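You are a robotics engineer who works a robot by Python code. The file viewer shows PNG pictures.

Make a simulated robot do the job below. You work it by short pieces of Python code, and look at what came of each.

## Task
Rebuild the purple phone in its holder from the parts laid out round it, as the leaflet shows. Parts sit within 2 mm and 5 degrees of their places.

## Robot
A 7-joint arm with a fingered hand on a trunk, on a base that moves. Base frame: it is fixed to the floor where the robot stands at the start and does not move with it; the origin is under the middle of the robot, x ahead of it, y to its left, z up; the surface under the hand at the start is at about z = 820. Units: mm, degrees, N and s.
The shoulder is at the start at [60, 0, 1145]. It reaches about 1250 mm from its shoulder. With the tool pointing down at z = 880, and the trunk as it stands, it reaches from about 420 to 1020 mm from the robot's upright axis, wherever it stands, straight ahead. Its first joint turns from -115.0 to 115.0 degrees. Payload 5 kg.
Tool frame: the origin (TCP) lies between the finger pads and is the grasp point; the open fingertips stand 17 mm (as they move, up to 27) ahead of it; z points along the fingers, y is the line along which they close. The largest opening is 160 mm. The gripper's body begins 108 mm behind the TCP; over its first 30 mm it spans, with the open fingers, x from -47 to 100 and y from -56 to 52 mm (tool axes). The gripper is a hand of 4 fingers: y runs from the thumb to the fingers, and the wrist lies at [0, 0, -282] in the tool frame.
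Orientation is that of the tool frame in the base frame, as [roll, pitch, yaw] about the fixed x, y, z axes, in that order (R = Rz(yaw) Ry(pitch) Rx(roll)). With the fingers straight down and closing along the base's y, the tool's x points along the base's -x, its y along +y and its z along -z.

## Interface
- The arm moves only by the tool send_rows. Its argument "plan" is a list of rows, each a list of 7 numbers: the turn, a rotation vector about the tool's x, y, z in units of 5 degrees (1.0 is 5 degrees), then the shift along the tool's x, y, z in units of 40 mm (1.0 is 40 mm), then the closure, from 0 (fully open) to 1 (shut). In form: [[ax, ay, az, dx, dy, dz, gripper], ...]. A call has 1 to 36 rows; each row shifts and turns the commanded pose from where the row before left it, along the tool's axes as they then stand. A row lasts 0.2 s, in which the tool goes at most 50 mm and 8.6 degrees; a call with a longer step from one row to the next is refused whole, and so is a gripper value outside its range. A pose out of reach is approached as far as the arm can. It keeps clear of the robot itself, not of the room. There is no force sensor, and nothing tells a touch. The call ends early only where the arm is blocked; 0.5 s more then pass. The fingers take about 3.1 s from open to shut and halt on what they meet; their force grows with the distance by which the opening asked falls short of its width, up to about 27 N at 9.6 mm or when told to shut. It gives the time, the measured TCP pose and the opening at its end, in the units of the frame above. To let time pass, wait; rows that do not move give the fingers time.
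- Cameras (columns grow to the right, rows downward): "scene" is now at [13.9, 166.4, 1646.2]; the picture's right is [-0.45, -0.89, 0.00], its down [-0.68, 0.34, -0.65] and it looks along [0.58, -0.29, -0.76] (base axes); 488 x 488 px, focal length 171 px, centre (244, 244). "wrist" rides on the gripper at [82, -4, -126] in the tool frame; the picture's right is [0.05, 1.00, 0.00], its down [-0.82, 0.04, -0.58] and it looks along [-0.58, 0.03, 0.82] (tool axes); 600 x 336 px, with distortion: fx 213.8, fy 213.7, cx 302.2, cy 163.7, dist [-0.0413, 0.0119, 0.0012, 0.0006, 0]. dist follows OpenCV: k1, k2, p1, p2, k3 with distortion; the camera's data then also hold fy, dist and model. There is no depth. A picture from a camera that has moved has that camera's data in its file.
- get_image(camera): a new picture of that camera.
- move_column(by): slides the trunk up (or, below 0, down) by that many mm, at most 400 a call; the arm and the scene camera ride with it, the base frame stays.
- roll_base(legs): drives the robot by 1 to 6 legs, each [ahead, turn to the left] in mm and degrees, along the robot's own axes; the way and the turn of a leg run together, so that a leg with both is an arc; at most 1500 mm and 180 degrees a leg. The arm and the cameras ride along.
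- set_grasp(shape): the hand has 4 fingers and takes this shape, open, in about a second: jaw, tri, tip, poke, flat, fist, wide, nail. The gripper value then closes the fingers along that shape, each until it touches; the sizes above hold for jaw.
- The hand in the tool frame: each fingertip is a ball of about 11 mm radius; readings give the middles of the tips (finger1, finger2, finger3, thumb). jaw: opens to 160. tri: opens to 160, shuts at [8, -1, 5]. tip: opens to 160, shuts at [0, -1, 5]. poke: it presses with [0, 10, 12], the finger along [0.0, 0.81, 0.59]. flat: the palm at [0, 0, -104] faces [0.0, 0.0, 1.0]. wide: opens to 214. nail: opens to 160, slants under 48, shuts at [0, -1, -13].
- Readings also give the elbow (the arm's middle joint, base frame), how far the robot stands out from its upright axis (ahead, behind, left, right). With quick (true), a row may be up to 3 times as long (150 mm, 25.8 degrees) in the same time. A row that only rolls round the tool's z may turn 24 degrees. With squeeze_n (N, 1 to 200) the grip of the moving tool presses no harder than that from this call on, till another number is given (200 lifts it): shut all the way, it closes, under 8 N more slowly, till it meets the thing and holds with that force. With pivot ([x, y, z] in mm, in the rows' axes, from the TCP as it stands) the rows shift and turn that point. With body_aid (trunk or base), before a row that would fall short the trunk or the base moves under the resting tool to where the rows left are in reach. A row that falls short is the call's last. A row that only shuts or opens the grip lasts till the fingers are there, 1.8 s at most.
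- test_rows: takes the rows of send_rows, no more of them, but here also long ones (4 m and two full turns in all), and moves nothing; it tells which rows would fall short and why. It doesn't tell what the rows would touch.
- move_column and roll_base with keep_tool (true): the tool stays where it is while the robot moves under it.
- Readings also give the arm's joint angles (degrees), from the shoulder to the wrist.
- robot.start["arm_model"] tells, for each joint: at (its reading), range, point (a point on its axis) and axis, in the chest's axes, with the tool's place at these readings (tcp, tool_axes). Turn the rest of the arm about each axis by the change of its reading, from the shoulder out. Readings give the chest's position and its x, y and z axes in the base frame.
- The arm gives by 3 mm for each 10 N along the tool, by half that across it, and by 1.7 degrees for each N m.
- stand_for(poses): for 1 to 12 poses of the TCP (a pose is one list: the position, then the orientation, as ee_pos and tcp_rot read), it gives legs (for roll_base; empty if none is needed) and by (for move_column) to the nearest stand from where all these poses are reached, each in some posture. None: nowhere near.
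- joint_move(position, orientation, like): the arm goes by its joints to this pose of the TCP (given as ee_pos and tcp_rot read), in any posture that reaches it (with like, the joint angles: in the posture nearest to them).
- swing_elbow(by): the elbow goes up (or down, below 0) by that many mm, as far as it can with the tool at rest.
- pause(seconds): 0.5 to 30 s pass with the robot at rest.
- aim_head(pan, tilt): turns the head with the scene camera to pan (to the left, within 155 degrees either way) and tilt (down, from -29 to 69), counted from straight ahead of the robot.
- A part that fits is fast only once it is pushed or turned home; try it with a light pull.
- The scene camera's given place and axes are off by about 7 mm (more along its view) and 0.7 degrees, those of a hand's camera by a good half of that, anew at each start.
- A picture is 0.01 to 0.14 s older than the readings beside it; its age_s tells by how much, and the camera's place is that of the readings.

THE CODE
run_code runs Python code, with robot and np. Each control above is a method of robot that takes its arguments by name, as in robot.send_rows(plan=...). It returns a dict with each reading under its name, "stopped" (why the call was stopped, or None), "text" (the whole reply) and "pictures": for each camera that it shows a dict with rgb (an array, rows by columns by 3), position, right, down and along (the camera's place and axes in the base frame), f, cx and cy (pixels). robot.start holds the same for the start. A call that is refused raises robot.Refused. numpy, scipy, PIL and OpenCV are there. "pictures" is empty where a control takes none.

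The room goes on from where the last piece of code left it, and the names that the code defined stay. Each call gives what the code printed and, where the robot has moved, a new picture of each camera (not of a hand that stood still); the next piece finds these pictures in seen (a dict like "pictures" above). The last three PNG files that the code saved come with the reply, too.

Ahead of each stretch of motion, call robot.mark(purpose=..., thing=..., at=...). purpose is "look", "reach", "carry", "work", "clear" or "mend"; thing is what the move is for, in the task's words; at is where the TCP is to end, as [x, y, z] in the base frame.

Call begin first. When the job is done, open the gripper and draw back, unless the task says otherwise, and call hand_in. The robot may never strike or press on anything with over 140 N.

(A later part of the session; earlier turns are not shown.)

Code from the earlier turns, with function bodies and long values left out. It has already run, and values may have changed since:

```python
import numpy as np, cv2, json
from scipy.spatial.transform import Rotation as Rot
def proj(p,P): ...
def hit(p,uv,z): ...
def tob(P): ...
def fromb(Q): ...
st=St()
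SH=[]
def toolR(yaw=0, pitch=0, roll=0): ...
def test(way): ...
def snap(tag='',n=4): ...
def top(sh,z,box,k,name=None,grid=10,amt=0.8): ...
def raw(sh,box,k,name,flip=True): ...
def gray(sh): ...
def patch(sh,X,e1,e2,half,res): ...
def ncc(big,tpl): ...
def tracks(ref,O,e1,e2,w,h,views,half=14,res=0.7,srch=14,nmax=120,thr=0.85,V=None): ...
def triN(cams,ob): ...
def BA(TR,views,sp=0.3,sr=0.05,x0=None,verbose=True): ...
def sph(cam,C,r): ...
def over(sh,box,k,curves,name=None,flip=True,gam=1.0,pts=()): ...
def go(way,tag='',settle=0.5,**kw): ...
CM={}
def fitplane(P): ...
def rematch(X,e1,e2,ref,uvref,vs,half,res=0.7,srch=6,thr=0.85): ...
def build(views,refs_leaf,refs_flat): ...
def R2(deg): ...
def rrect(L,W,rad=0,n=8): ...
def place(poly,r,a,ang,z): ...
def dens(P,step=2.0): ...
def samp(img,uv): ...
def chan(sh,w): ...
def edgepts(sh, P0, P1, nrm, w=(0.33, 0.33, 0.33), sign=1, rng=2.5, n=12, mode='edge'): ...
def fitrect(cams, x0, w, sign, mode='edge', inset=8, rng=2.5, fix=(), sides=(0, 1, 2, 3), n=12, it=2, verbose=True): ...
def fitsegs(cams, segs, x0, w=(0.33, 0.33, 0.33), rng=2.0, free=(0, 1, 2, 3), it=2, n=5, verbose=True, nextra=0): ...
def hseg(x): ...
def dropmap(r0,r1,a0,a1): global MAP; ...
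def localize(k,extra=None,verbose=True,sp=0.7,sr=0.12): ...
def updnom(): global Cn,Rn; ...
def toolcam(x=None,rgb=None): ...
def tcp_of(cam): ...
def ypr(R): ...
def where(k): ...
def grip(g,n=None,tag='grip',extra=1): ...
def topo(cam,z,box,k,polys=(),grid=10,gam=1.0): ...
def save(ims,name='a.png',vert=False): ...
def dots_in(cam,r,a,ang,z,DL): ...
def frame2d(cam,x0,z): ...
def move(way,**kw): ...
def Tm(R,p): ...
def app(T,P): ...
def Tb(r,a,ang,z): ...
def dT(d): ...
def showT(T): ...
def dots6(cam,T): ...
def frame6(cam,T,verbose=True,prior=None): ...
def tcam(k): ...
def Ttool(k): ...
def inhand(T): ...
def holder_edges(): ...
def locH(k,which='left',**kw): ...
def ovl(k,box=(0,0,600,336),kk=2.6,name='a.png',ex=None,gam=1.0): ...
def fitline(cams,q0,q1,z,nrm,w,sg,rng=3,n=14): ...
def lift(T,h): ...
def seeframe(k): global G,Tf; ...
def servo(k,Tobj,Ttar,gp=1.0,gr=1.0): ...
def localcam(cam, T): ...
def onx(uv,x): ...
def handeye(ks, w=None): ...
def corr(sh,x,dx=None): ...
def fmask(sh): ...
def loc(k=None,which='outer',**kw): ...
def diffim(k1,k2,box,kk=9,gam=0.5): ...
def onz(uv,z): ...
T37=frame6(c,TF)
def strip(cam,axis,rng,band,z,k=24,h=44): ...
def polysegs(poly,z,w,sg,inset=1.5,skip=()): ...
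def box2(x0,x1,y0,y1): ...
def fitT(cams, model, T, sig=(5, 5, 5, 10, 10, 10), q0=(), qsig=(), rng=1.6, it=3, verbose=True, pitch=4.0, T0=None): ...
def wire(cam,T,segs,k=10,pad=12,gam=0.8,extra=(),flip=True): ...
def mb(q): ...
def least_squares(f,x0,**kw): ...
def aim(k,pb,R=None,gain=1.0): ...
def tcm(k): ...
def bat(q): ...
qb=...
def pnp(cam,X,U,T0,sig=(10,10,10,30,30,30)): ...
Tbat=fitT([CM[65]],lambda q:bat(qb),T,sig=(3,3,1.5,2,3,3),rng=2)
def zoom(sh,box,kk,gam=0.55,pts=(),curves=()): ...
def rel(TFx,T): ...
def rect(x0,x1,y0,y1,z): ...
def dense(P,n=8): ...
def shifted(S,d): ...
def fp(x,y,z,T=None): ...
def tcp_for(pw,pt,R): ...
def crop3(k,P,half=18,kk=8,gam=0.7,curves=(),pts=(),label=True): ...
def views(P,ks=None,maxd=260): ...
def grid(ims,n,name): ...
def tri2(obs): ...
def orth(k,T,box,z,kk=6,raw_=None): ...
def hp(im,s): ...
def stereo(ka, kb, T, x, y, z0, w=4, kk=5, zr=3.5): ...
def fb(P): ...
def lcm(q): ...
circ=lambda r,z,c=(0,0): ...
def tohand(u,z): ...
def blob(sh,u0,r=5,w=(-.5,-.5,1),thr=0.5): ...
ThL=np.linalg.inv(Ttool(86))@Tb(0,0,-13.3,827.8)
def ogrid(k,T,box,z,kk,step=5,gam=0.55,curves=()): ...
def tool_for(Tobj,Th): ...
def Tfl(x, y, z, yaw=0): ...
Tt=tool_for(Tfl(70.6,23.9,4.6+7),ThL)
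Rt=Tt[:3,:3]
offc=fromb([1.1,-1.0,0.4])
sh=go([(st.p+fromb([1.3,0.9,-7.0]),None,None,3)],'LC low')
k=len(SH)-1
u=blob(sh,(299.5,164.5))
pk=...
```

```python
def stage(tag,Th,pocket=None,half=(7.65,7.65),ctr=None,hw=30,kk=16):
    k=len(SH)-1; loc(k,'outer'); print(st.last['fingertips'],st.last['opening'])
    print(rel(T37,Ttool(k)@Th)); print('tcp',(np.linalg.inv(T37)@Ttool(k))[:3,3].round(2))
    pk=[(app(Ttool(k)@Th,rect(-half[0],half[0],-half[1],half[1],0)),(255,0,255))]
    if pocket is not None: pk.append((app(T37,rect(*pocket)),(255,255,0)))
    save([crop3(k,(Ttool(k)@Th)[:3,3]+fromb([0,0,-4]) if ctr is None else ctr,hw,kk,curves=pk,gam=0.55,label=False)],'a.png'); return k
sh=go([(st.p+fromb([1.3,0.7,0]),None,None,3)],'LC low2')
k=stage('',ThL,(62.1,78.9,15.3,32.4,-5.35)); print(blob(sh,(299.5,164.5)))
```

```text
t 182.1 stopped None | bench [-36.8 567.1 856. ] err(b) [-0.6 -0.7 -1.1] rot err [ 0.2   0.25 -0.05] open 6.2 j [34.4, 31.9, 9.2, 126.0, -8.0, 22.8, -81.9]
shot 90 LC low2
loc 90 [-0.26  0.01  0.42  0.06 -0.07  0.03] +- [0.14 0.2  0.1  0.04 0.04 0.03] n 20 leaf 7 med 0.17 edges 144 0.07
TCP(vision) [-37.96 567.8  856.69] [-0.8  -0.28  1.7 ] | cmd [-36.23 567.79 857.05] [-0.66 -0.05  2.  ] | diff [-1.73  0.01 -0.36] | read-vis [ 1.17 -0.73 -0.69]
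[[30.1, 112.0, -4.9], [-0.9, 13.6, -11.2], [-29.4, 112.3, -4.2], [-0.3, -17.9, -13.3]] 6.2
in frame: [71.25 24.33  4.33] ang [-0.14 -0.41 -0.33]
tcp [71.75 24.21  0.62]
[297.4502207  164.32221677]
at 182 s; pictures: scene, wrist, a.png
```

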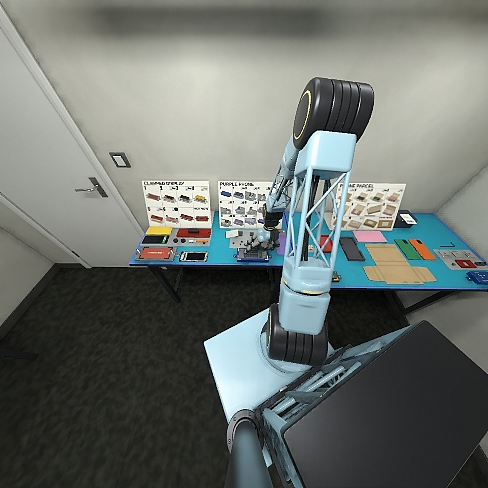

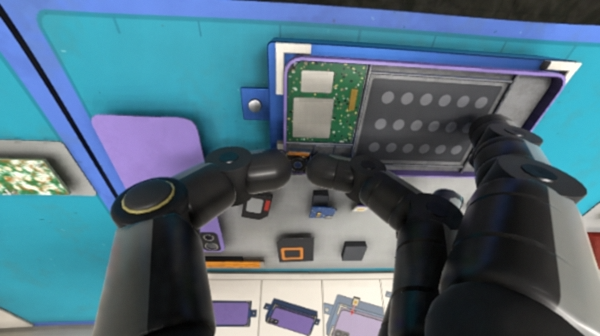

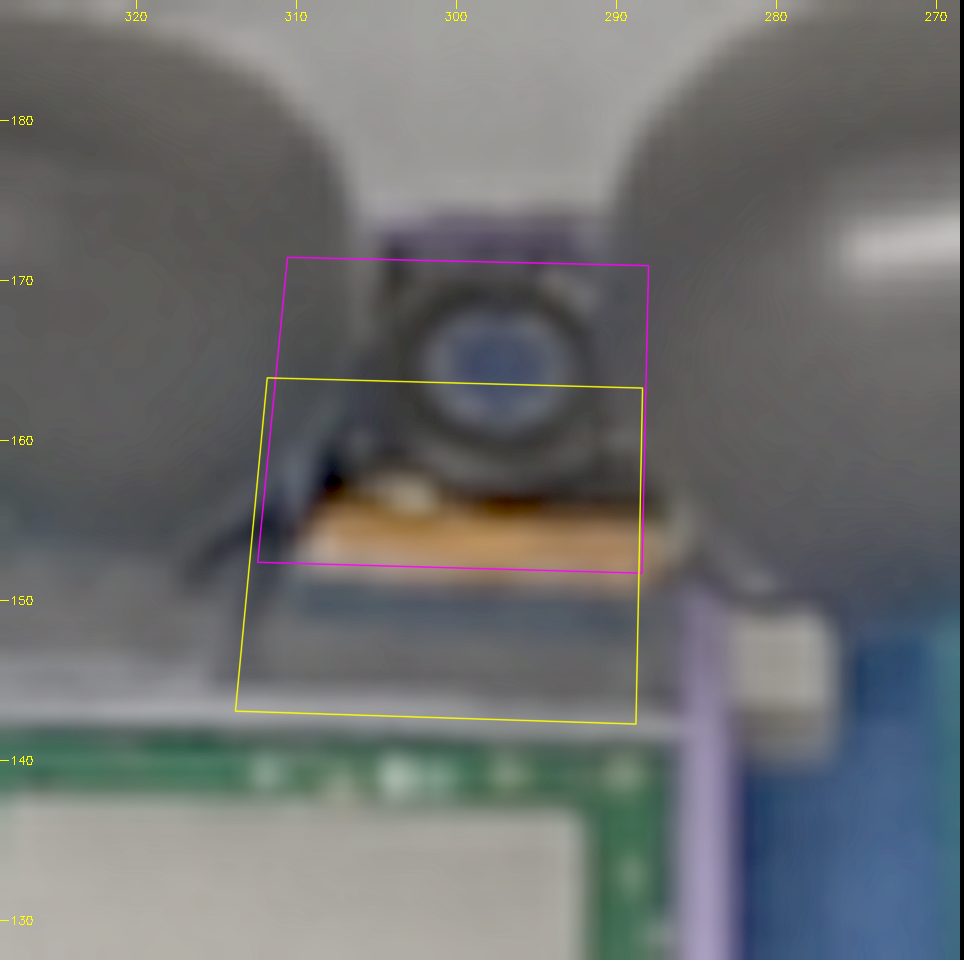

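```python
def updLC(sh):
    u=blob(sh,(298.5,164.5)); p=tohand(u,-6.85); ThL[:3,3]=[p[0],p[1],-3.7]; print(u.round(2),ThL[:3,3].round(2))
sh=go([(fromb([-38.5,567.5,857.0]),None,None,3)],'LC low3')
updLC(sh); k=stage('',ThL,(62.1,78.9,15.3,32.4,-5.35))
```

```text
t 183.2 stopped None | bench [-38.7 566.4 857. ] err(b) [-0.2 -1.1  0. ] rot err [0.2  0.25 0.05] open 6.2 j [34.1, 32.0, 9.2, 126.0, -8.0, 22.8, -81.7]
shot 91 LC low3
[297.38 164.22] [ 0.17 -0.97 -3.7 ]
loc 91 [ 0.54 -0.65 -1.05  0.09 -0.09  0.12] +- [0.14 0.21 0.1  0.04 0.04 0.03] n 18 leaf 7 med 0.15 edges 144 0.06
TCP(vision) [-40.43 567.95 856.53] [-0.81 -0.28  1.68] | cmd [-38.5 567.5 857. ] [-0.66 -0.05  2.  ] | diff [-1.93  0.45 -0.47] | read-vis [ 1.72 -1.51  0.47]
[[29.8, 112.3, -5.7], [-0.9, 13.6, -11.2], [-29.4, 112.3, -4.2], [-0.3, -17.9, -13.3]] 6.2
in frame: [70.35 24.18  4.13] ang [-0.14 -0.43 -0.34]
tcp [69.27 24.32  0.45]
at 183 s; pictures: scene, wrist, a.png
```

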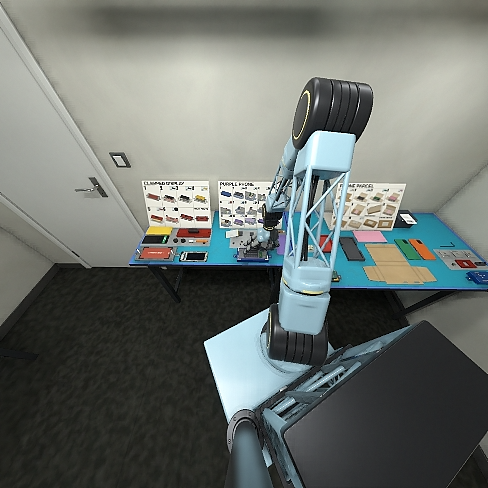

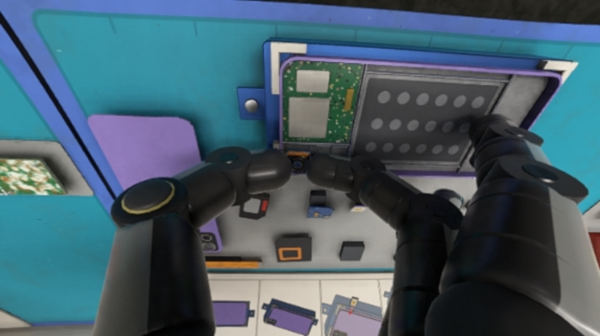

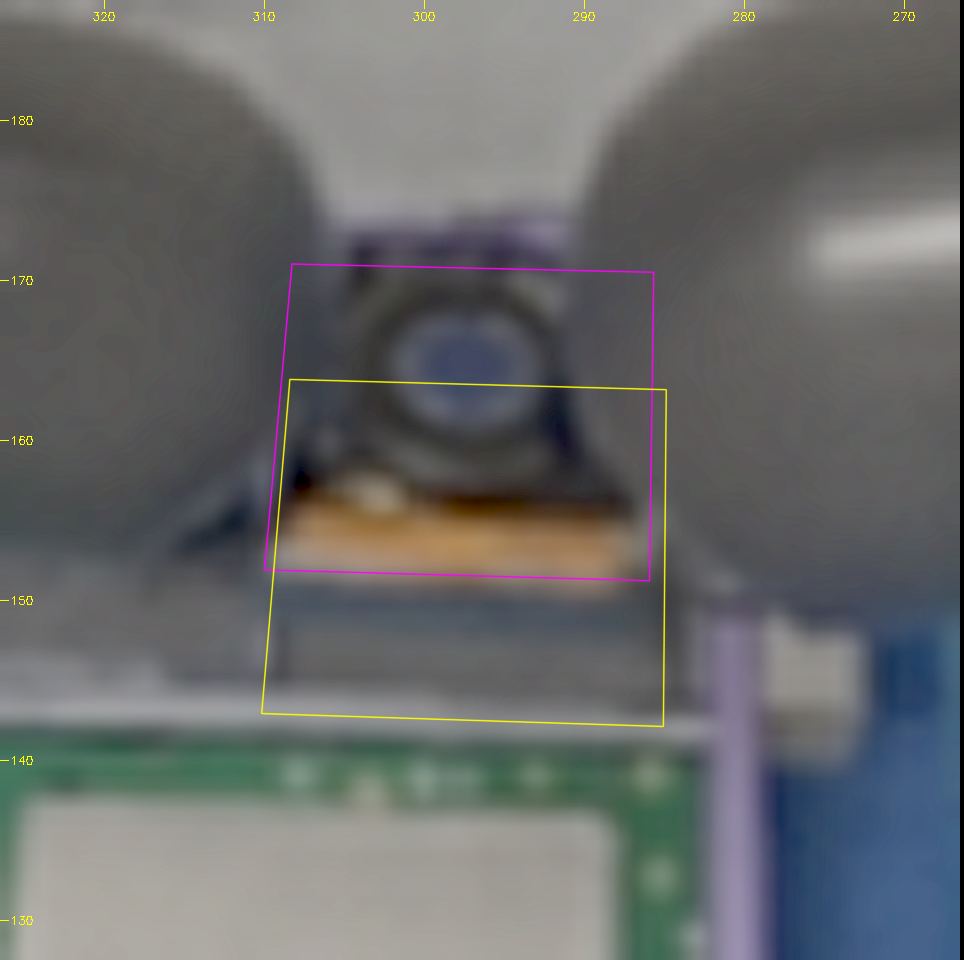

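```python
sh=grip(0.88,None,'rel LC',1)
r=robot.pause(seconds=0.5); st.last=r; sh=snap('rel'); k=len(SH)-1; loc(k,'outer'); print(r['fingertips'],r['opening'])
Tn=Tfl(70.5,23.9,-1.55)
pk=[(app(Tn,rect(-7.65,7.65,-7.65,7.65,0)),(255,0,255)),(app(Tn,circ(2.7,3.2)),(255,255,0))]
save([crop3(k,fp(70,22,-2),25,11,curves=pk,gam=0.55,label=False),crop3(k,fp(70,22,-2),25,11,gam=0.55,label=False)],'a.png')
```

```text
t 184.7 stopped None | bench [-38.7 566.4 857. ] err(b) [-0.2 -1.1  0. ] rot err [0.2  0.25 0.05] open 18.8 j [34.1, 32.0, 9.2, 126.0, -8.0, 22.8, -81.7]
tips [[29.4, 125.1, -14.9], [-0.1, 20.1, -10.9], [-29.3, 121.0, -11.2], [-0.1, -23.0, -14.4]]
shot 92 rel LC
loc 93 [ 0.53 -0.78 -1.    0.06 -0.09  0.12] +- [0.13 0.19 0.09 0.04 0.03 0.02] n 19 leaf 7 med 0.15 edges 159 0.07
TCP(vision) [-40.43 567.93 856.45] [-0.8  -0.26  1.69] | cmd [-38.5 567.5 857. ] [-0.66 -0.05  2.  ] | diff [-1.93  0.43 -0.55] | read-vis [ 1.72 -1.49  0.55]
[[29.4, 125.1, -14.9], [-0.1, 20.1, -10.9], [-29.9, 123.1, -12.8], [-0.1, -23.0, -14.4]] 19.4
at 185 s; pictures: scene, wrist, a.png
```

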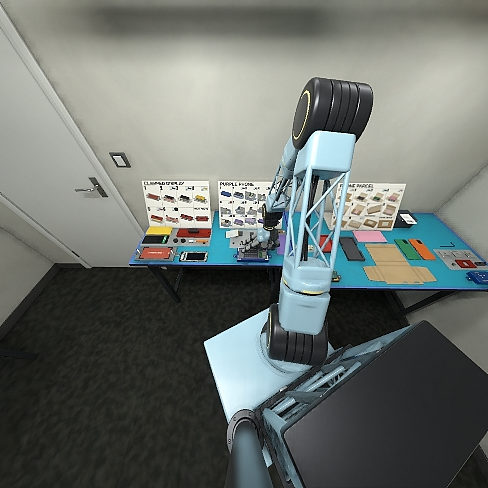

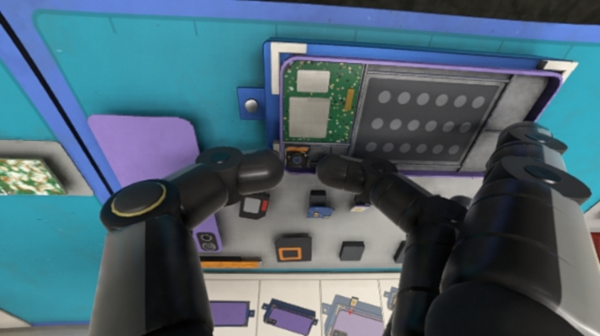

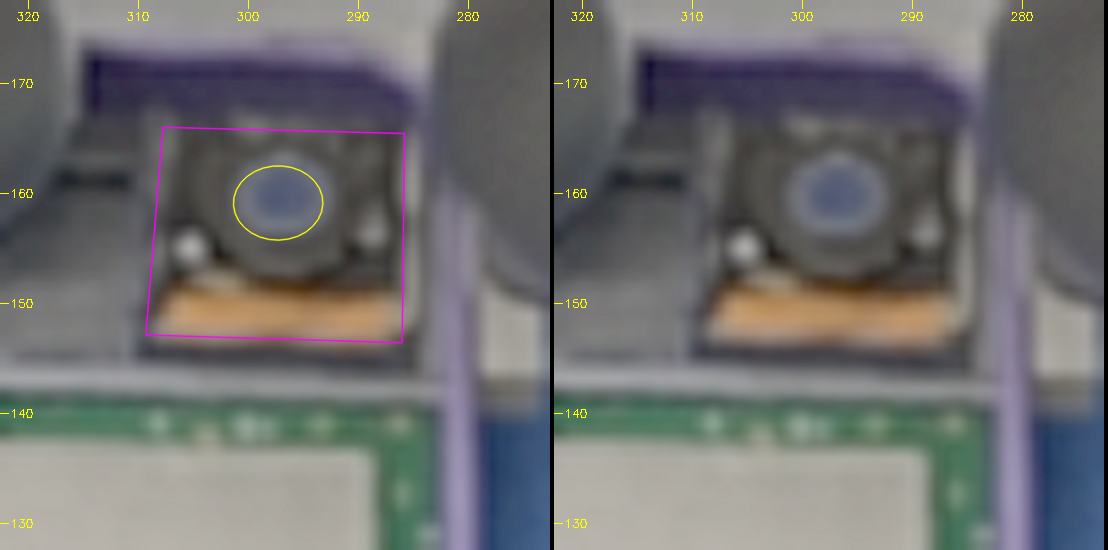

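```python
def offs(k): return SH[k]['cp']-tcp_of(CM[k])[0]
Rp=toolR(-0.66,0,3); pt=[0,-21.5,-1.2]; off=offs(k)
pa=tcp_for(fp(70.8,24.1,4.0),pt,Rp)+off; pb=tcp_for(fp(70.8,24.1,1.65-5),pt,Rp)+off
robot.mark(purpose='work',thing='large camera',at=[float(x) for x in pb])
sh=go([(st.p+fromb([0,0,4]),None,None,4),(pa,Rp,None,7),(pb,None,None,2.2)],'press LC',settle=0.5)
k=len(SH)-1; loc(k,'outer'); print('tips in frame',app(np.linalg.inv(T37)@Ttool(k),np.array(st.last['fingertips'],float)).round(1).tolist())
save([crop3(k,fp(65,20,-2),40,10,gam=0.55,label=False)],'a.png')
P=fromb([-175,652,827])
grid([crop3(kk,P,20,10) for kk in (33,39,43,45,46,67,72,37,7)],3,'b.png')
```

```text
t 187.6 stopped None | bench [-55.4 565.7 855.2] err(b) [ 3.1 -1.8  2. ] rot err [0.6  0.19 0.25] open 18.9 j [33.0, 32.2, 9.9, 125.9, -7.4, 22.5, -80.5]
shot 94 press LC
loc 94 [ 1.26 -0.28  0.81  0.1  -0.07  0.07] +- [0.14 0.16 0.08 0.04 0.04 0.02] n 23 leaf 7 med 0.15 edges 160 0.06
TCP(vision) [-58.71 568.05 855.84] [-0.9  -0.28  2.31] | cmd [-58.51 567.53 853.2 ] [-0.66 -0.    3.  ] | diff [-0.2   0.52  2.64] | read-vis [ 3.27 -2.35 -0.64]
tips in frame [[-73.5, -4.6, 19.6], [31.3, 24.4, 11.4], [-73.3, 54.5, 19.6], [72.6, 24.0, 12.7]]
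at 188 s; pictures: scene, wrist, a.png, b.png
```

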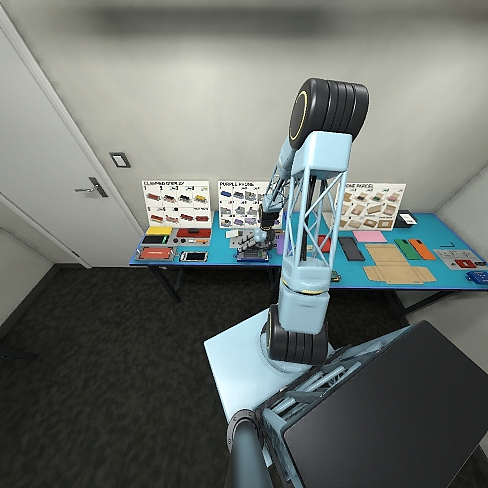

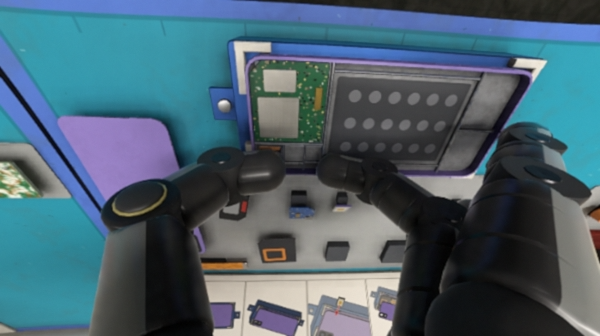

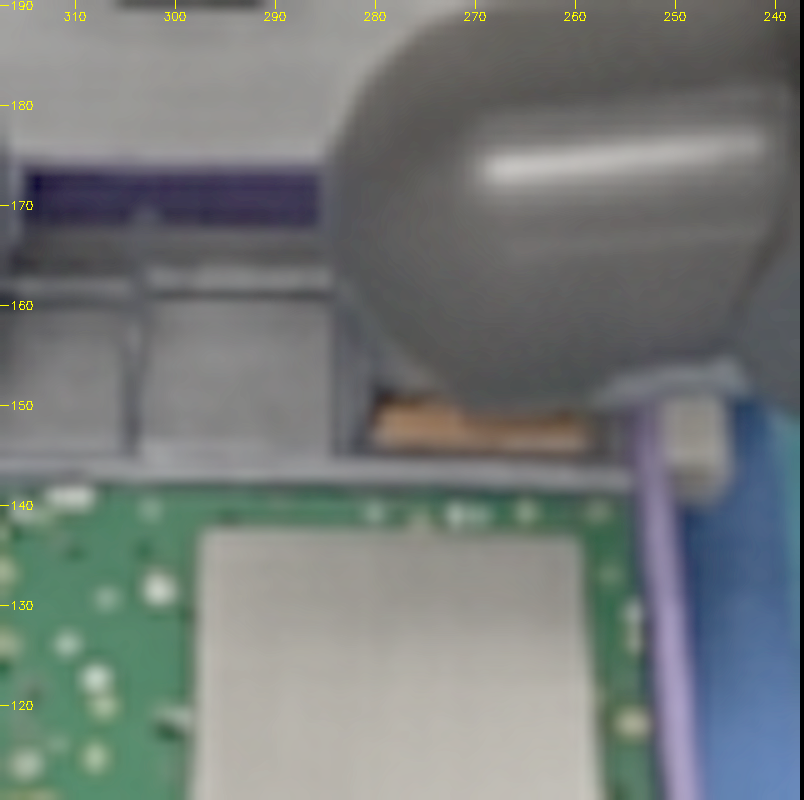

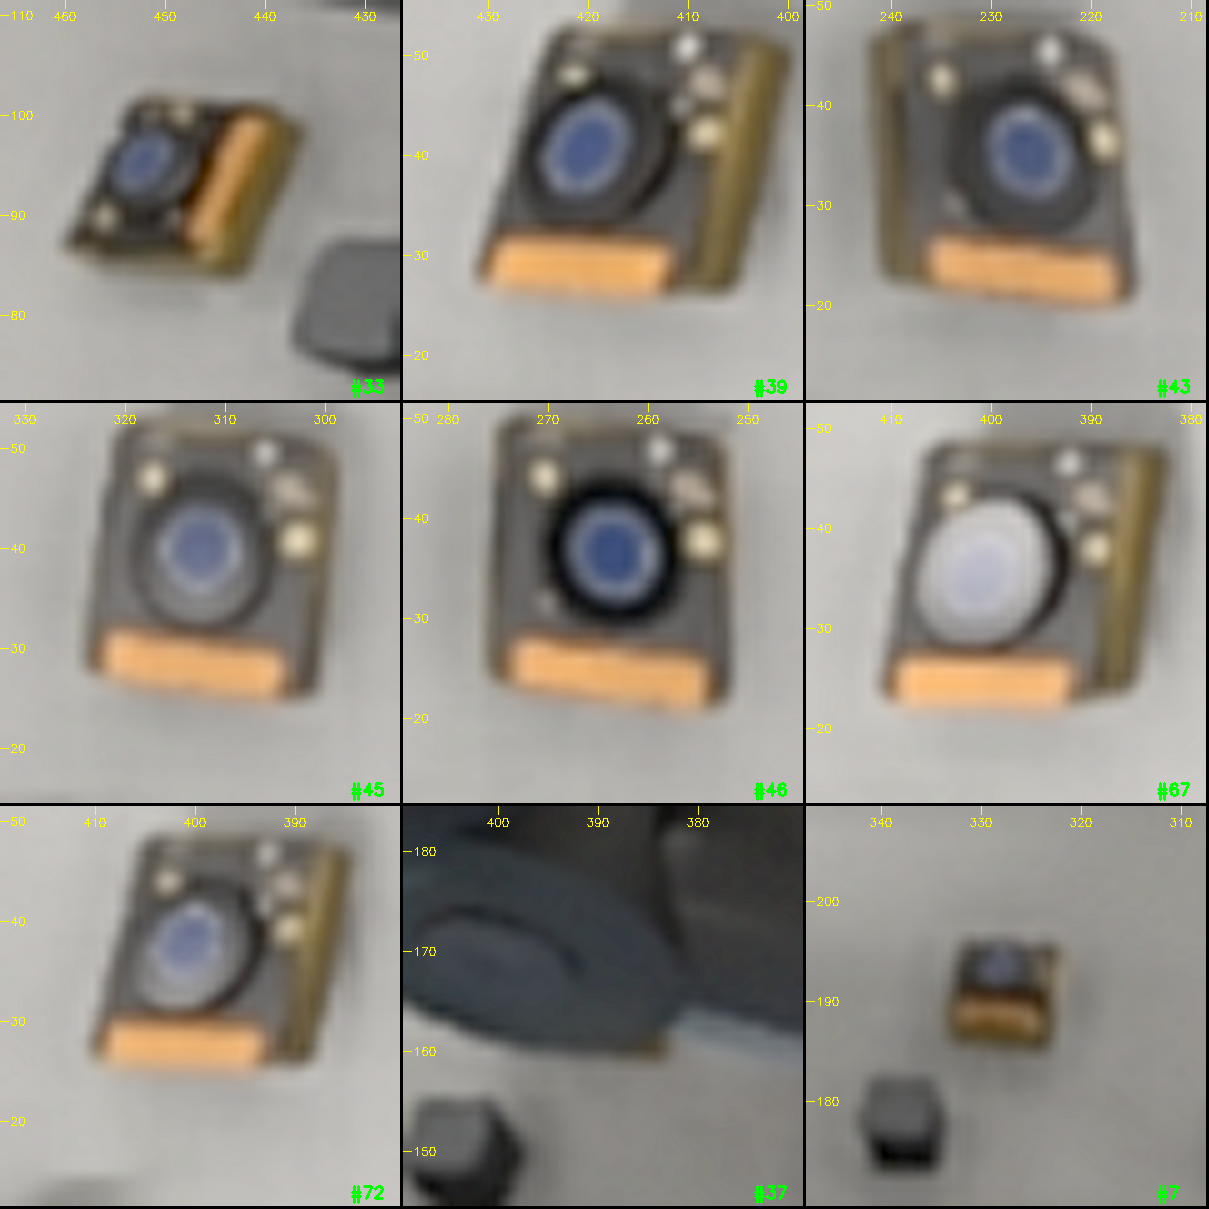

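```python
O={'NL':{46:(276,23.3),45:(324,27.3),39:(431.5,27.5),43:(237.5,22.5),33:(447,85.5)},
'NR':{46:(251.8,21),45:(301.5,24.5),39:(410,26),43:(215.5,20.5)},
'FR':{46:(252.3,48),45:(300,50.5),39:(404.5,52),43:(218,46),33:(453,101.8)},
'FL':{46:(275.3,50),45:(320.7,52.3),39:(423,52.8),43:(238,48.5),33:(460,87)},
'NRb':{39:(405.5,26),33:(436,98.5)},'NLb':{43:(241,22.5),33:(442,83.5)},
'lens':{33:(452,95.3),39:(420.3,40.7),43:(226,35.2),45:(312.5,40),46:(263.5,36.5),67:(401,35.5),72:(400.8,37.5)}}
XS={}
for nm,o in O.items():
    XS[nm],res=tri2(o); print(nm,tob(XS[nm]).round(2),res)
for nm,u in dict(FL=(286.7,158.3),FR=(276,158.4),NL=(287.2,149.2),NR=(275.3,149.2)).items(): print('stand',nm,tob(hit(CM[82],[u],830.4)[0]).round(1))
P=fromb([-138,631,832])
grid([crop3(kk,P,18,11) for kk in (33,39,44,45,37,82,84,87,81)],3,'b.png')
```

```text
NL [-180.06  648.02  828.4 ] {46: [-0.3, 1.0], 45: [0.5, 0.4], 39: [1.0, -0.3], 43: [0.2, 0.3], 33: [-1.2, 0.6]}
NR [-168.7   647.44  827.32] {46: [0.1, 0.2], 45: [0.6, 0.0], 39: [-0.4, 0.0], 43: [-0.4, -0.2]}
FR [-168.49  659.06  827.81] {46: [0.3, 0.0], 45: [0.2, -0.4], 39: [-0.3, -0.1], 43: [0.1, 0.4], 33: [0.1, 0.2]}
FL [-179.4   659.58  827.56] {46: [-1.0, 0.2], 45: [-0.4, 0.1], 39: [0.7, -0.3], 43: [1.2, -0.1], 33: [-0.0, 0.2]}
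NRb [-168.98  647.84  822.9 ] {39: [0.4, 0.6], 33: [-0.5, 0.2]}
NLb [-180.47  648.01  823.31] {43: [-0.0, -0.0], 33: [0.0, -0.0]}
lens [-174.21  653.63  830.66] {33: [-0.3, 0.2], 39: [0.0, -0.1], 43: [-0.0, 0.3], 45: [0.2, -0.3], 46: [-0.0, 0.5], 67: [0.1, 1.2], 72: [0.2, -1.2]}
stand FL [-186.8  638.3  830.4]
stand FR [-178.8  638.1  830.4]
stand NL [-187.7  630.4  830.4]
stand NR [-179.1  630.2  830.4]
at 188 s; pictures: b.png
```

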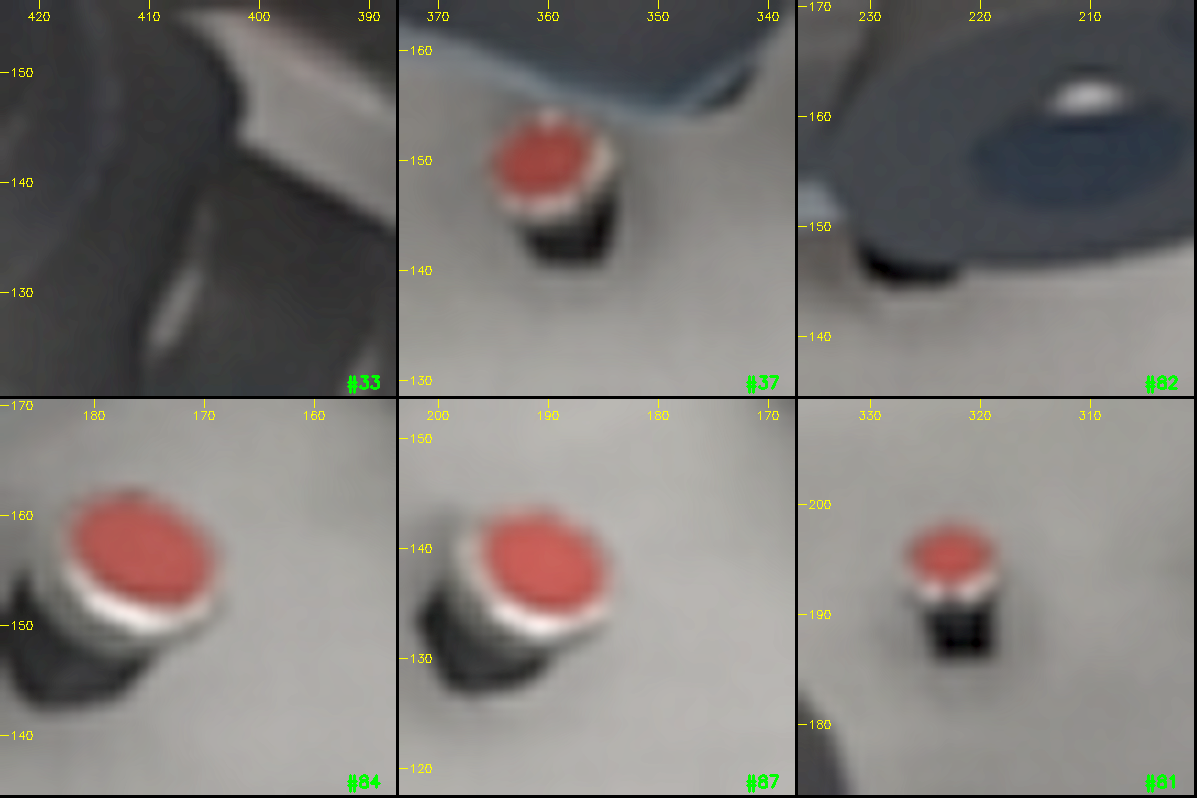

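```python
Tbat2=fitT([CM[84],CM[87],CM[82]],lambda q:bat(qb),Tbat,sig=(5,5,1,2,2,5),rng=3,it=4); print(showT(Tbat2),qb)
print([tob(p).round(1).tolist() for p in app(Tbat2,rect(-42,42,-30,30,0))])
robot.mark(purpose='clear',thing='large camera',at=[float(x) for x in st.p+fromb([0,0,14])])
sh=go([(st.p+fromb([0,0,7]),None,None,4),(st.p+fromb([-22,6,21]),None,None,14)],'after LC',settle=0.5)
k=len(SH)-1; loc(k,'outer')
Tn=Tfl(70.7,24.1,-1.55)
pk=[(app(Tn,rect(-7.65,7.65,-7.65,7.65,0)),(255,0,255)),(app(Tn,circ(2.7,3.2)),(255,255,0))]
save([crop3(k,fp(70,22,-2),25,11,curves=pk,gam=0.55,label=False),crop3(k,fp(70,22,-2),25,11,gam=0.55,label=False)],'a.png')
```

```text
fitT n 119 med 0.27 sd [0.06 0.38 0.27 0.14 0.18 0.15] q [] 
pos [-255.06  720.57  830.05] yaw -0.19 tiltY -12.97 tiltX -0.38 [ 84.00205663  59.95962767 -38.34897667  38.15795342]
[[-296.1, 690.7, 820.8], [-214.3, 690.4, 839.7], [-214.0, 750.4, 839.3], [-295.8, 750.7, 820.4]]
t 189.4 stopped None | bench [-78.9 570.6 875.3] err(b) [ 1.6 -2.9  1.1] rot err [ 0.2   0.2  -0.05] open 19.0 j [31.6, 30.5, 10.9, 125.1, -6.5, 25.0, -79.0]
shot 95 after LC
loc 95 [ 0.14  0.46  0.53  0.14 -0.14  0.12] +- [0.15 0.15 0.06 0.03 0.04 0.02] n 20 leaf 7 med 0.18 edges 162 0.07
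TCP(vision) [-81.41 573.28 875.14] [-0.83 -0.34  2.75] | cmd [-80.51 573.53 874.2 ] [-0.66 -0.    3.  ] | diff [-0.9  -0.25  0.94] | read-vis [ 2.5  -2.63  0.16]
at 189 s; pictures: scene, wrist, a.png
```

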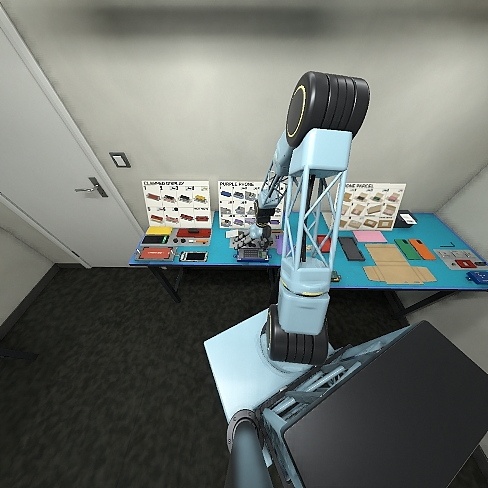

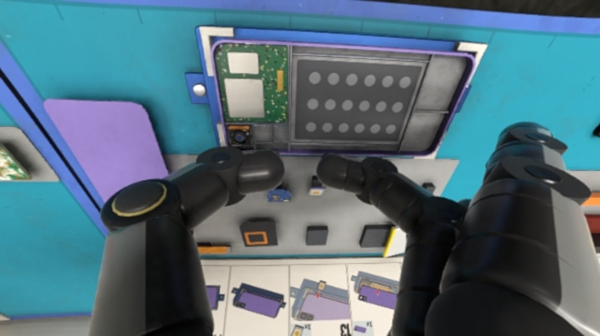

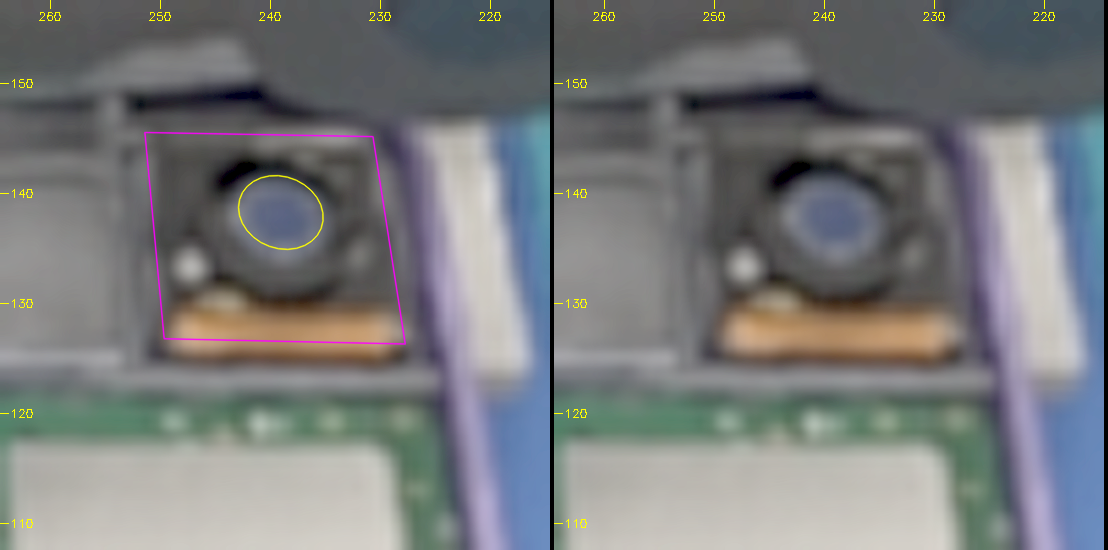

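```python
print(showT(Tbat))
cur=lambda T,col:[(app(T,dense(rect(-42,42,-30,30,0))),col)]
grid([crop3(kk,Tbat2[:3,3],62,4,curves=cur(Tbat2,(255,0,255))+cur(Tbat,(0,255,0))) for kk in (72,82,84,87)],2,'a.png')
```

```text
pos [-256.07  725.91  828.51] yaw 2.32 tiltY -7.19 tiltX -1.26
at 189 s; pictures: a.png
```

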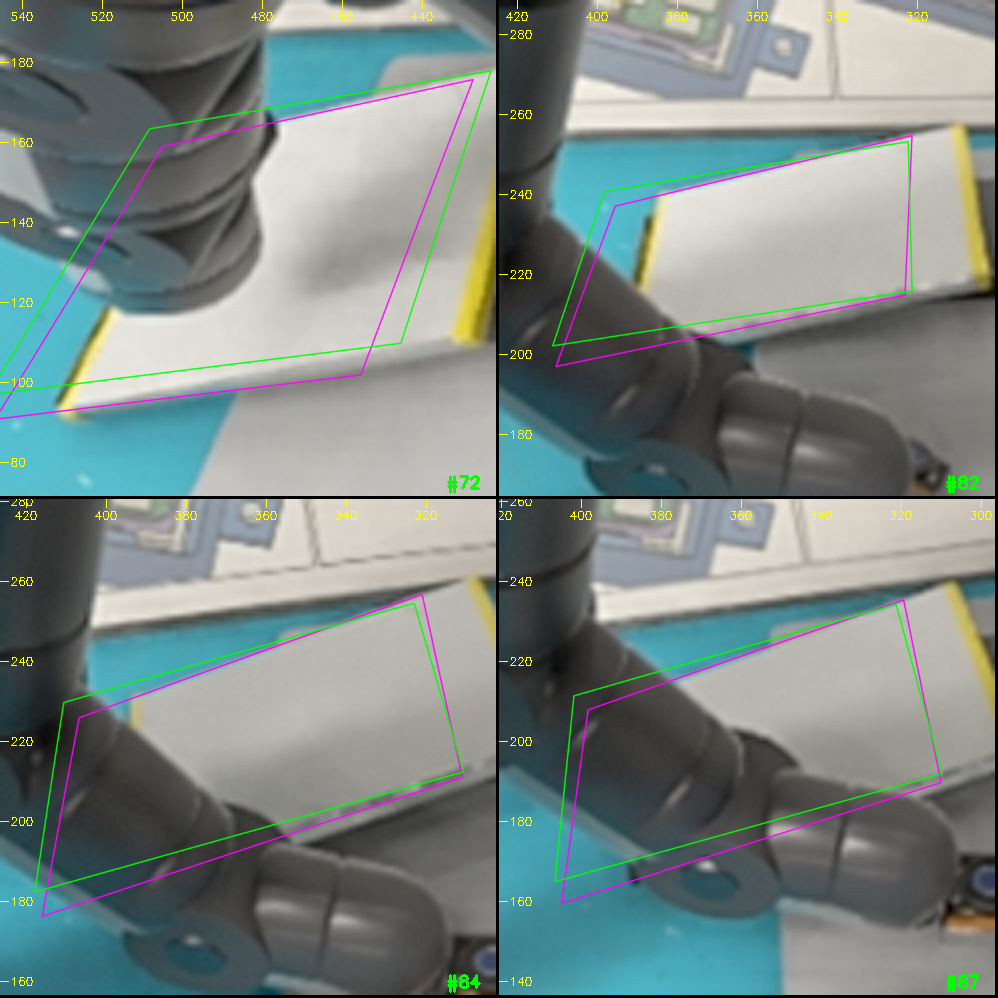

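```python
T0=Tb(-241,724,3,830.5)@Tm(Rot.from_euler('y',-11,degrees=True).as_matrix(),[0,0,0])
Tbat2=fitT([CM[72],CM[84],CM[87],CM[82]],lambda q:bat(qb),T0,sig=(5,5,3,3,5,5),rng=3,it=5,verbose=2); print(showT(Tbat2))
print([tob(p).round(1).tolist() for p in app(Tbat2,rect(-42,42,-30,30,0))])
grid([crop3(kk,Tbat2[:3,3],62,4,curves=cur(Tbat2,(255,0,255))) for kk in (72,82,84,87)],2,'a.png')
```

```text
fitT n 205 med 0.23 sd [0.04 0.1  0.09 0.08 0.12 0.11] q [] [(0, 0, -0.3), (0, 1, -0.3), (0, 2, -0.3), (0, 3, -0.1), (0, 4, -0.3), (1, 0, -0.2), (1, 1, 0.7), (1, 3, 0.0), (1, 4, 0.1), (2, 0, -0.2), (2, 1, 0.7), (2, 3, -0.3), (2, 4, 0.1), (3, 0, -0.0), (3, 1, 0.6), (3, 3, 0.0), (3, 4, 0.5)]
pos [-239.74  722.78  832.74] yaw 4.11 tiltY -10.27 tiltX -2.29
[[-279.0, 689.9, 826.4], [-196.6, 695.8, 841.4], [-200.5, 755.7, 839.1], [-282.9, 749.7, 824.1]]
at 189 s; pictures: a.png
```

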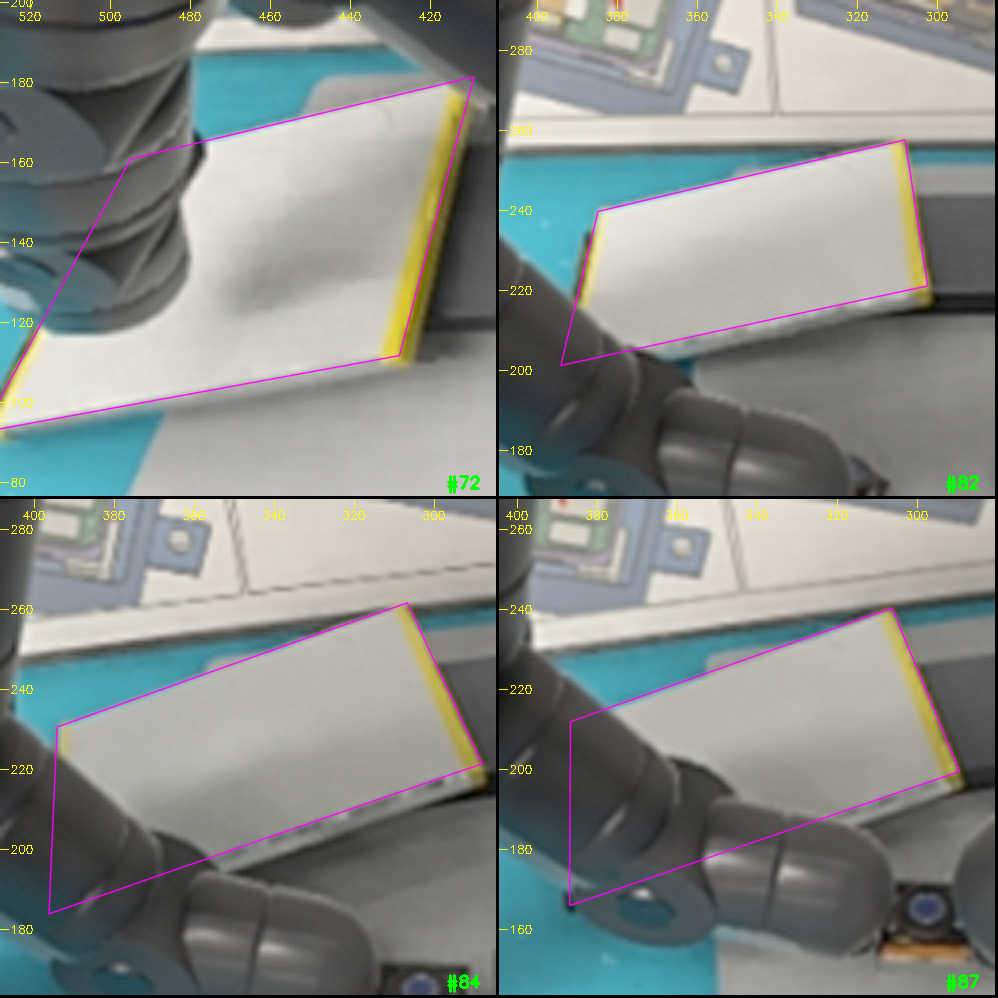

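```python
TS=Tb(-174.15,653.55,-2.3,827.7)
Rg=toolR(-1.5,0,3)
pg=tcp_for(fromb([-174.15,653.55,825.7]),[0,0.3,-1.1],Rg); print(tob(pg))
offm=fromb([0.9,-0.9,0.5])
robot.mark(purpose='reach',thing='small camera',at=[float(x) for x in pg])
sh=go([(fromb([-150,630,874]),Rg,0.89,32),(pg+offm+fromb([3,-2,26]),None,None,20),(pg+offm+fromb([0,0,11]),None,0.90,8)],'SC hover')
k=len(SH)-1; loc(k,'outer'); print(st.last['fingertips'])
def sq(L,W): return lambda q: polysegs(box2(-L/2,L/2,-W/2,W/2),0,(0,0,1),1,skip=(0,))
TS2=fitT([CM[k]],sq(11.4,11.6),TS,sig=(5,5,0.2,1,1,5),rng=1.5,it=3,pitch=2,verbose=2); print(showT(TS2))
pk=[(app(TS,rect(-5.7,5.7,-5.8,5.8,0)),(255,0,255)),(app(TS,circ(2,3.0)),(255,255,0))]
save([crop3(k,TS[:3,3],30,14,curves=pk,gam=0.55,label=False)],'a.png')
```

```text
[-173.90806363  653.54366467  824.58580672]
t 191.8 stopped None | bench [-172.2  652.3  833.4] err(b) [ 0.8 -0.4 -2.7] rot err [ 0.1   0.12 -0.29] open 18.0 j [21.7, 40.5, 9.6, 111.3, -7.2, 28.3, -70.4]
shot 96 SC hover
loc 96 [-0.48  1.91  0.31  0.27 -0.08  0.22] +- [0.13 0.12 0.08 0.04 0.04 0.02] n 14 leaf 2 med 0.36 edges 83 0.08
TCP(vision) [-173.86  653.63  834.38] [-1.36 -0.46  2.92] | cmd [-173.01  652.64  836.09] [-1.5 -0.   3. ] | diff [-0.86  0.98 -1.7 ] | read-vis [ 1.62 -1.35 -0.98]
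[[29.4, 125.1, -14.9], [-0.1, 18.3, -11.4], [-29.7, 125.1, -15.3], [-0.4, -21.8, -13.7]]
fitT n 12 med 0.07 sd [0.07 0.18 0.2  1.   0.97 1.34] q [] [(0, 0, 0.0), (0, 1, -0.0), (0, 2, 0.0)]
pos [-174.93  651.44  827.7 ] yaw -1.20 tiltY 0.10 tiltX 0.00
at 192 s; pictures: scene, wrist, a.png
```

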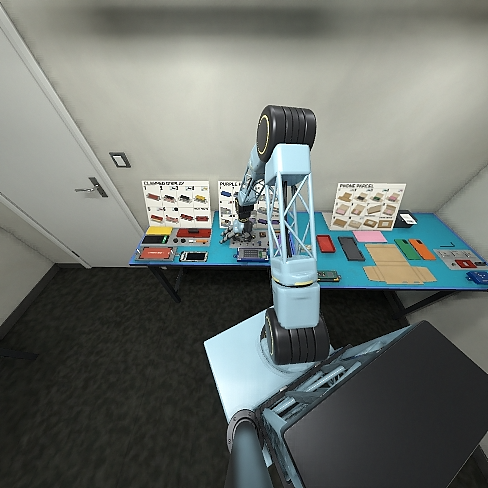

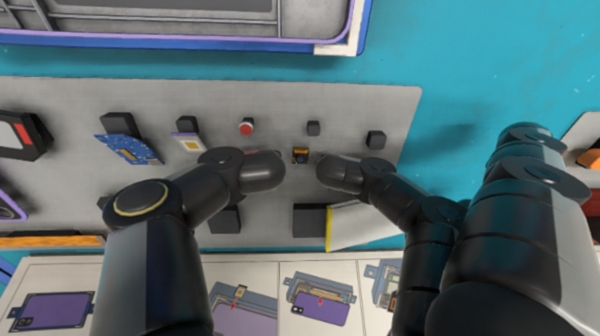

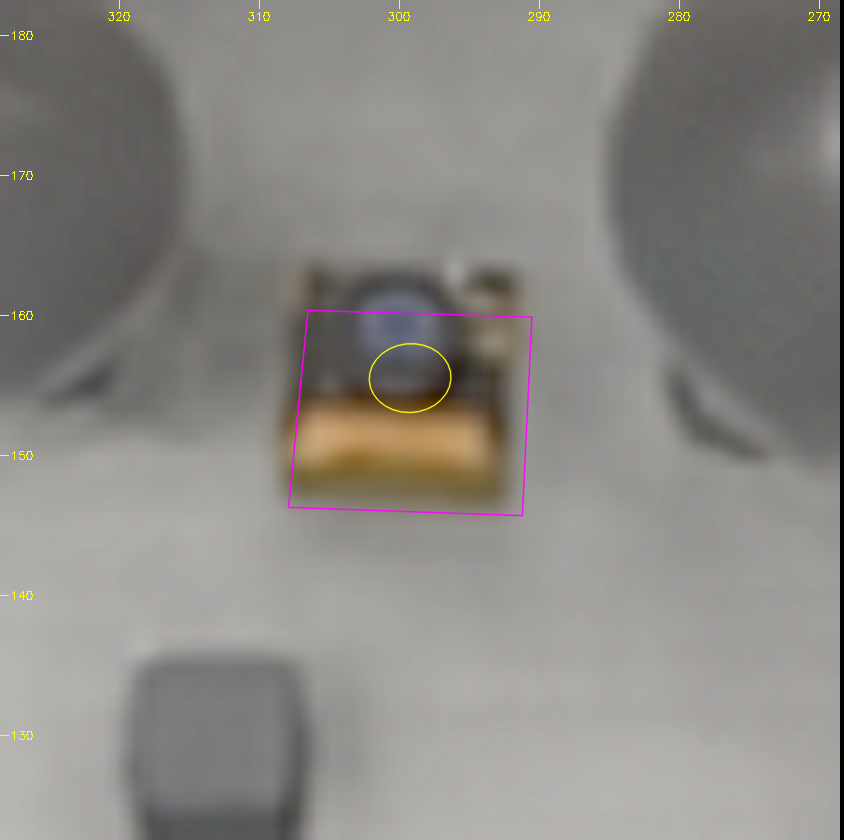

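```python
for nm,u in dict(FL=(319,135.8),FR=(307,136),NL=(319.7,125),NR=(306.5,124.7)).items(): print('stand',nm,tob(hit(CM[96],[u],830.4)[0]).round(1))
for nm,u in dict(FL=(307.5,163.8),FR=(291.2,163.3),NL=(308.7,150),NR=(292,149.8)).items(): print('SC',nm,tob(hit(CM[96],[u],827.7)[0]).round(1))
u=blob(SH[96],(300,159)); print(u,tob(hit(CM[96],[u],830.7)[0]).round(2))
grid([crop3(kk,TS[:3,3],20,9,curves=pk) for kk in (72,81,82,83,87,96)],3,'b.png')
```

```text
stand FL [-186.7  638.6  830.4]
stand FR [-178.9  638.7  830.4]
stand NL [-186.6  630.9  830.4]
stand NR [-178.2  630.8  830.4]
SC FL [-180.5  662.6  827.7]
SC FR [-168.7  662.1  827.7]
SC NL [-180.8  651.   827.7]
SC NR [-169.2  650.8  827.7]
[300.08192771 159.24016064] [-174.83  656.62  830.7 ]
at 192 s; pictures: b.png
```

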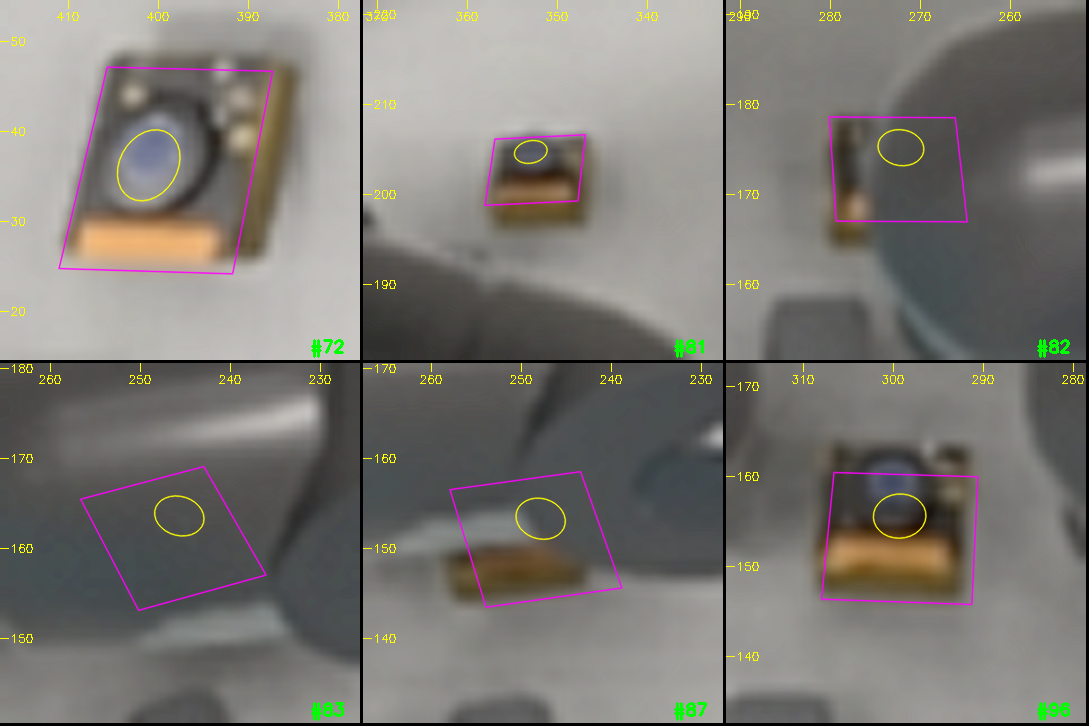

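```python
TS=Tb(-174.8,656.6,-1.7,827.7)
Rg=toolR(-0.8,0,3)
pg=tcp_for(fromb([-174.8,656.6,825.6]),[0,0.3,-1.0],Rg); print(tob(pg))
pc,Rc=aim(96,tob(pg),Rg); pc=pc+fromb([0,0,-0.6])
sh=go([(pc+fromb([0,0,6]),Rc,None,4),(pc,None,0.91,2.2)],'SC straddle')
k=len(SH)-1; loc(k,'outer'); print(st.last['fingertips'])
u=blob(sh,proj(CM[k],app(TS,np.array([[0,0,3.0]])))[0]); print(u,tob(hit(CM[k],[u],830.7)[0]).round(2)); print(inhand(np.linalg.inv(Ttool(k))@TS))
pk=[(app(TS,rect(-5.7,5.7,-5.8,5.8,0)),(255,0,255)),(app(TS,circ(2,3.0)),(255,255,0))]
save([crop3(k,TS[:3,3],30,14,curves=pk,gam=0.55,label=False)],'a.png')
```

```text
[-174.5527712   656.59654781  824.58566968]
t 193.7 stopped None | bench [-173.3  654.8  824.8] err(b) [ 0.4 -0.8 -0.9] rot err [ 0.28  0.07 -0.24] open 15.0 j [21.5, 41.4, 9.4, 111.1, -7.6, 27.1, -70.5]
shot 97 SC straddle
loc 97 [ 0.61  0.55 -0.27  0.27  0.07  0.15] +- [0.12 0.1  0.07 0.04 0.04 0.02] n 14 leaf 2 med 0.43 edges 79 0.07
TCP(vision) [-175.09  656.69  825.29] [-0.88  0.02  2.91] | cmd [-173.7   655.61  825.69] [-0.94  0.46  3.08] | diff [-1.39  1.08 -0.4 ] | read-vis [ 1.82 -1.91 -0.49]
[[29.6, 124.6, -13.4], [-0.5, 17.9, -11.4], [-29.7, 125.1, -15.3], [0.2, -19.8, -14.7]]
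[298.95954198 163.20305344] [-174.85  656.67  830.7 ]
in tool: pos [ 0.09 -0.17 -2.42] ang [-90.82  -2.91   0.03]
at 194 s; pictures: scene, wrist, a.png
```

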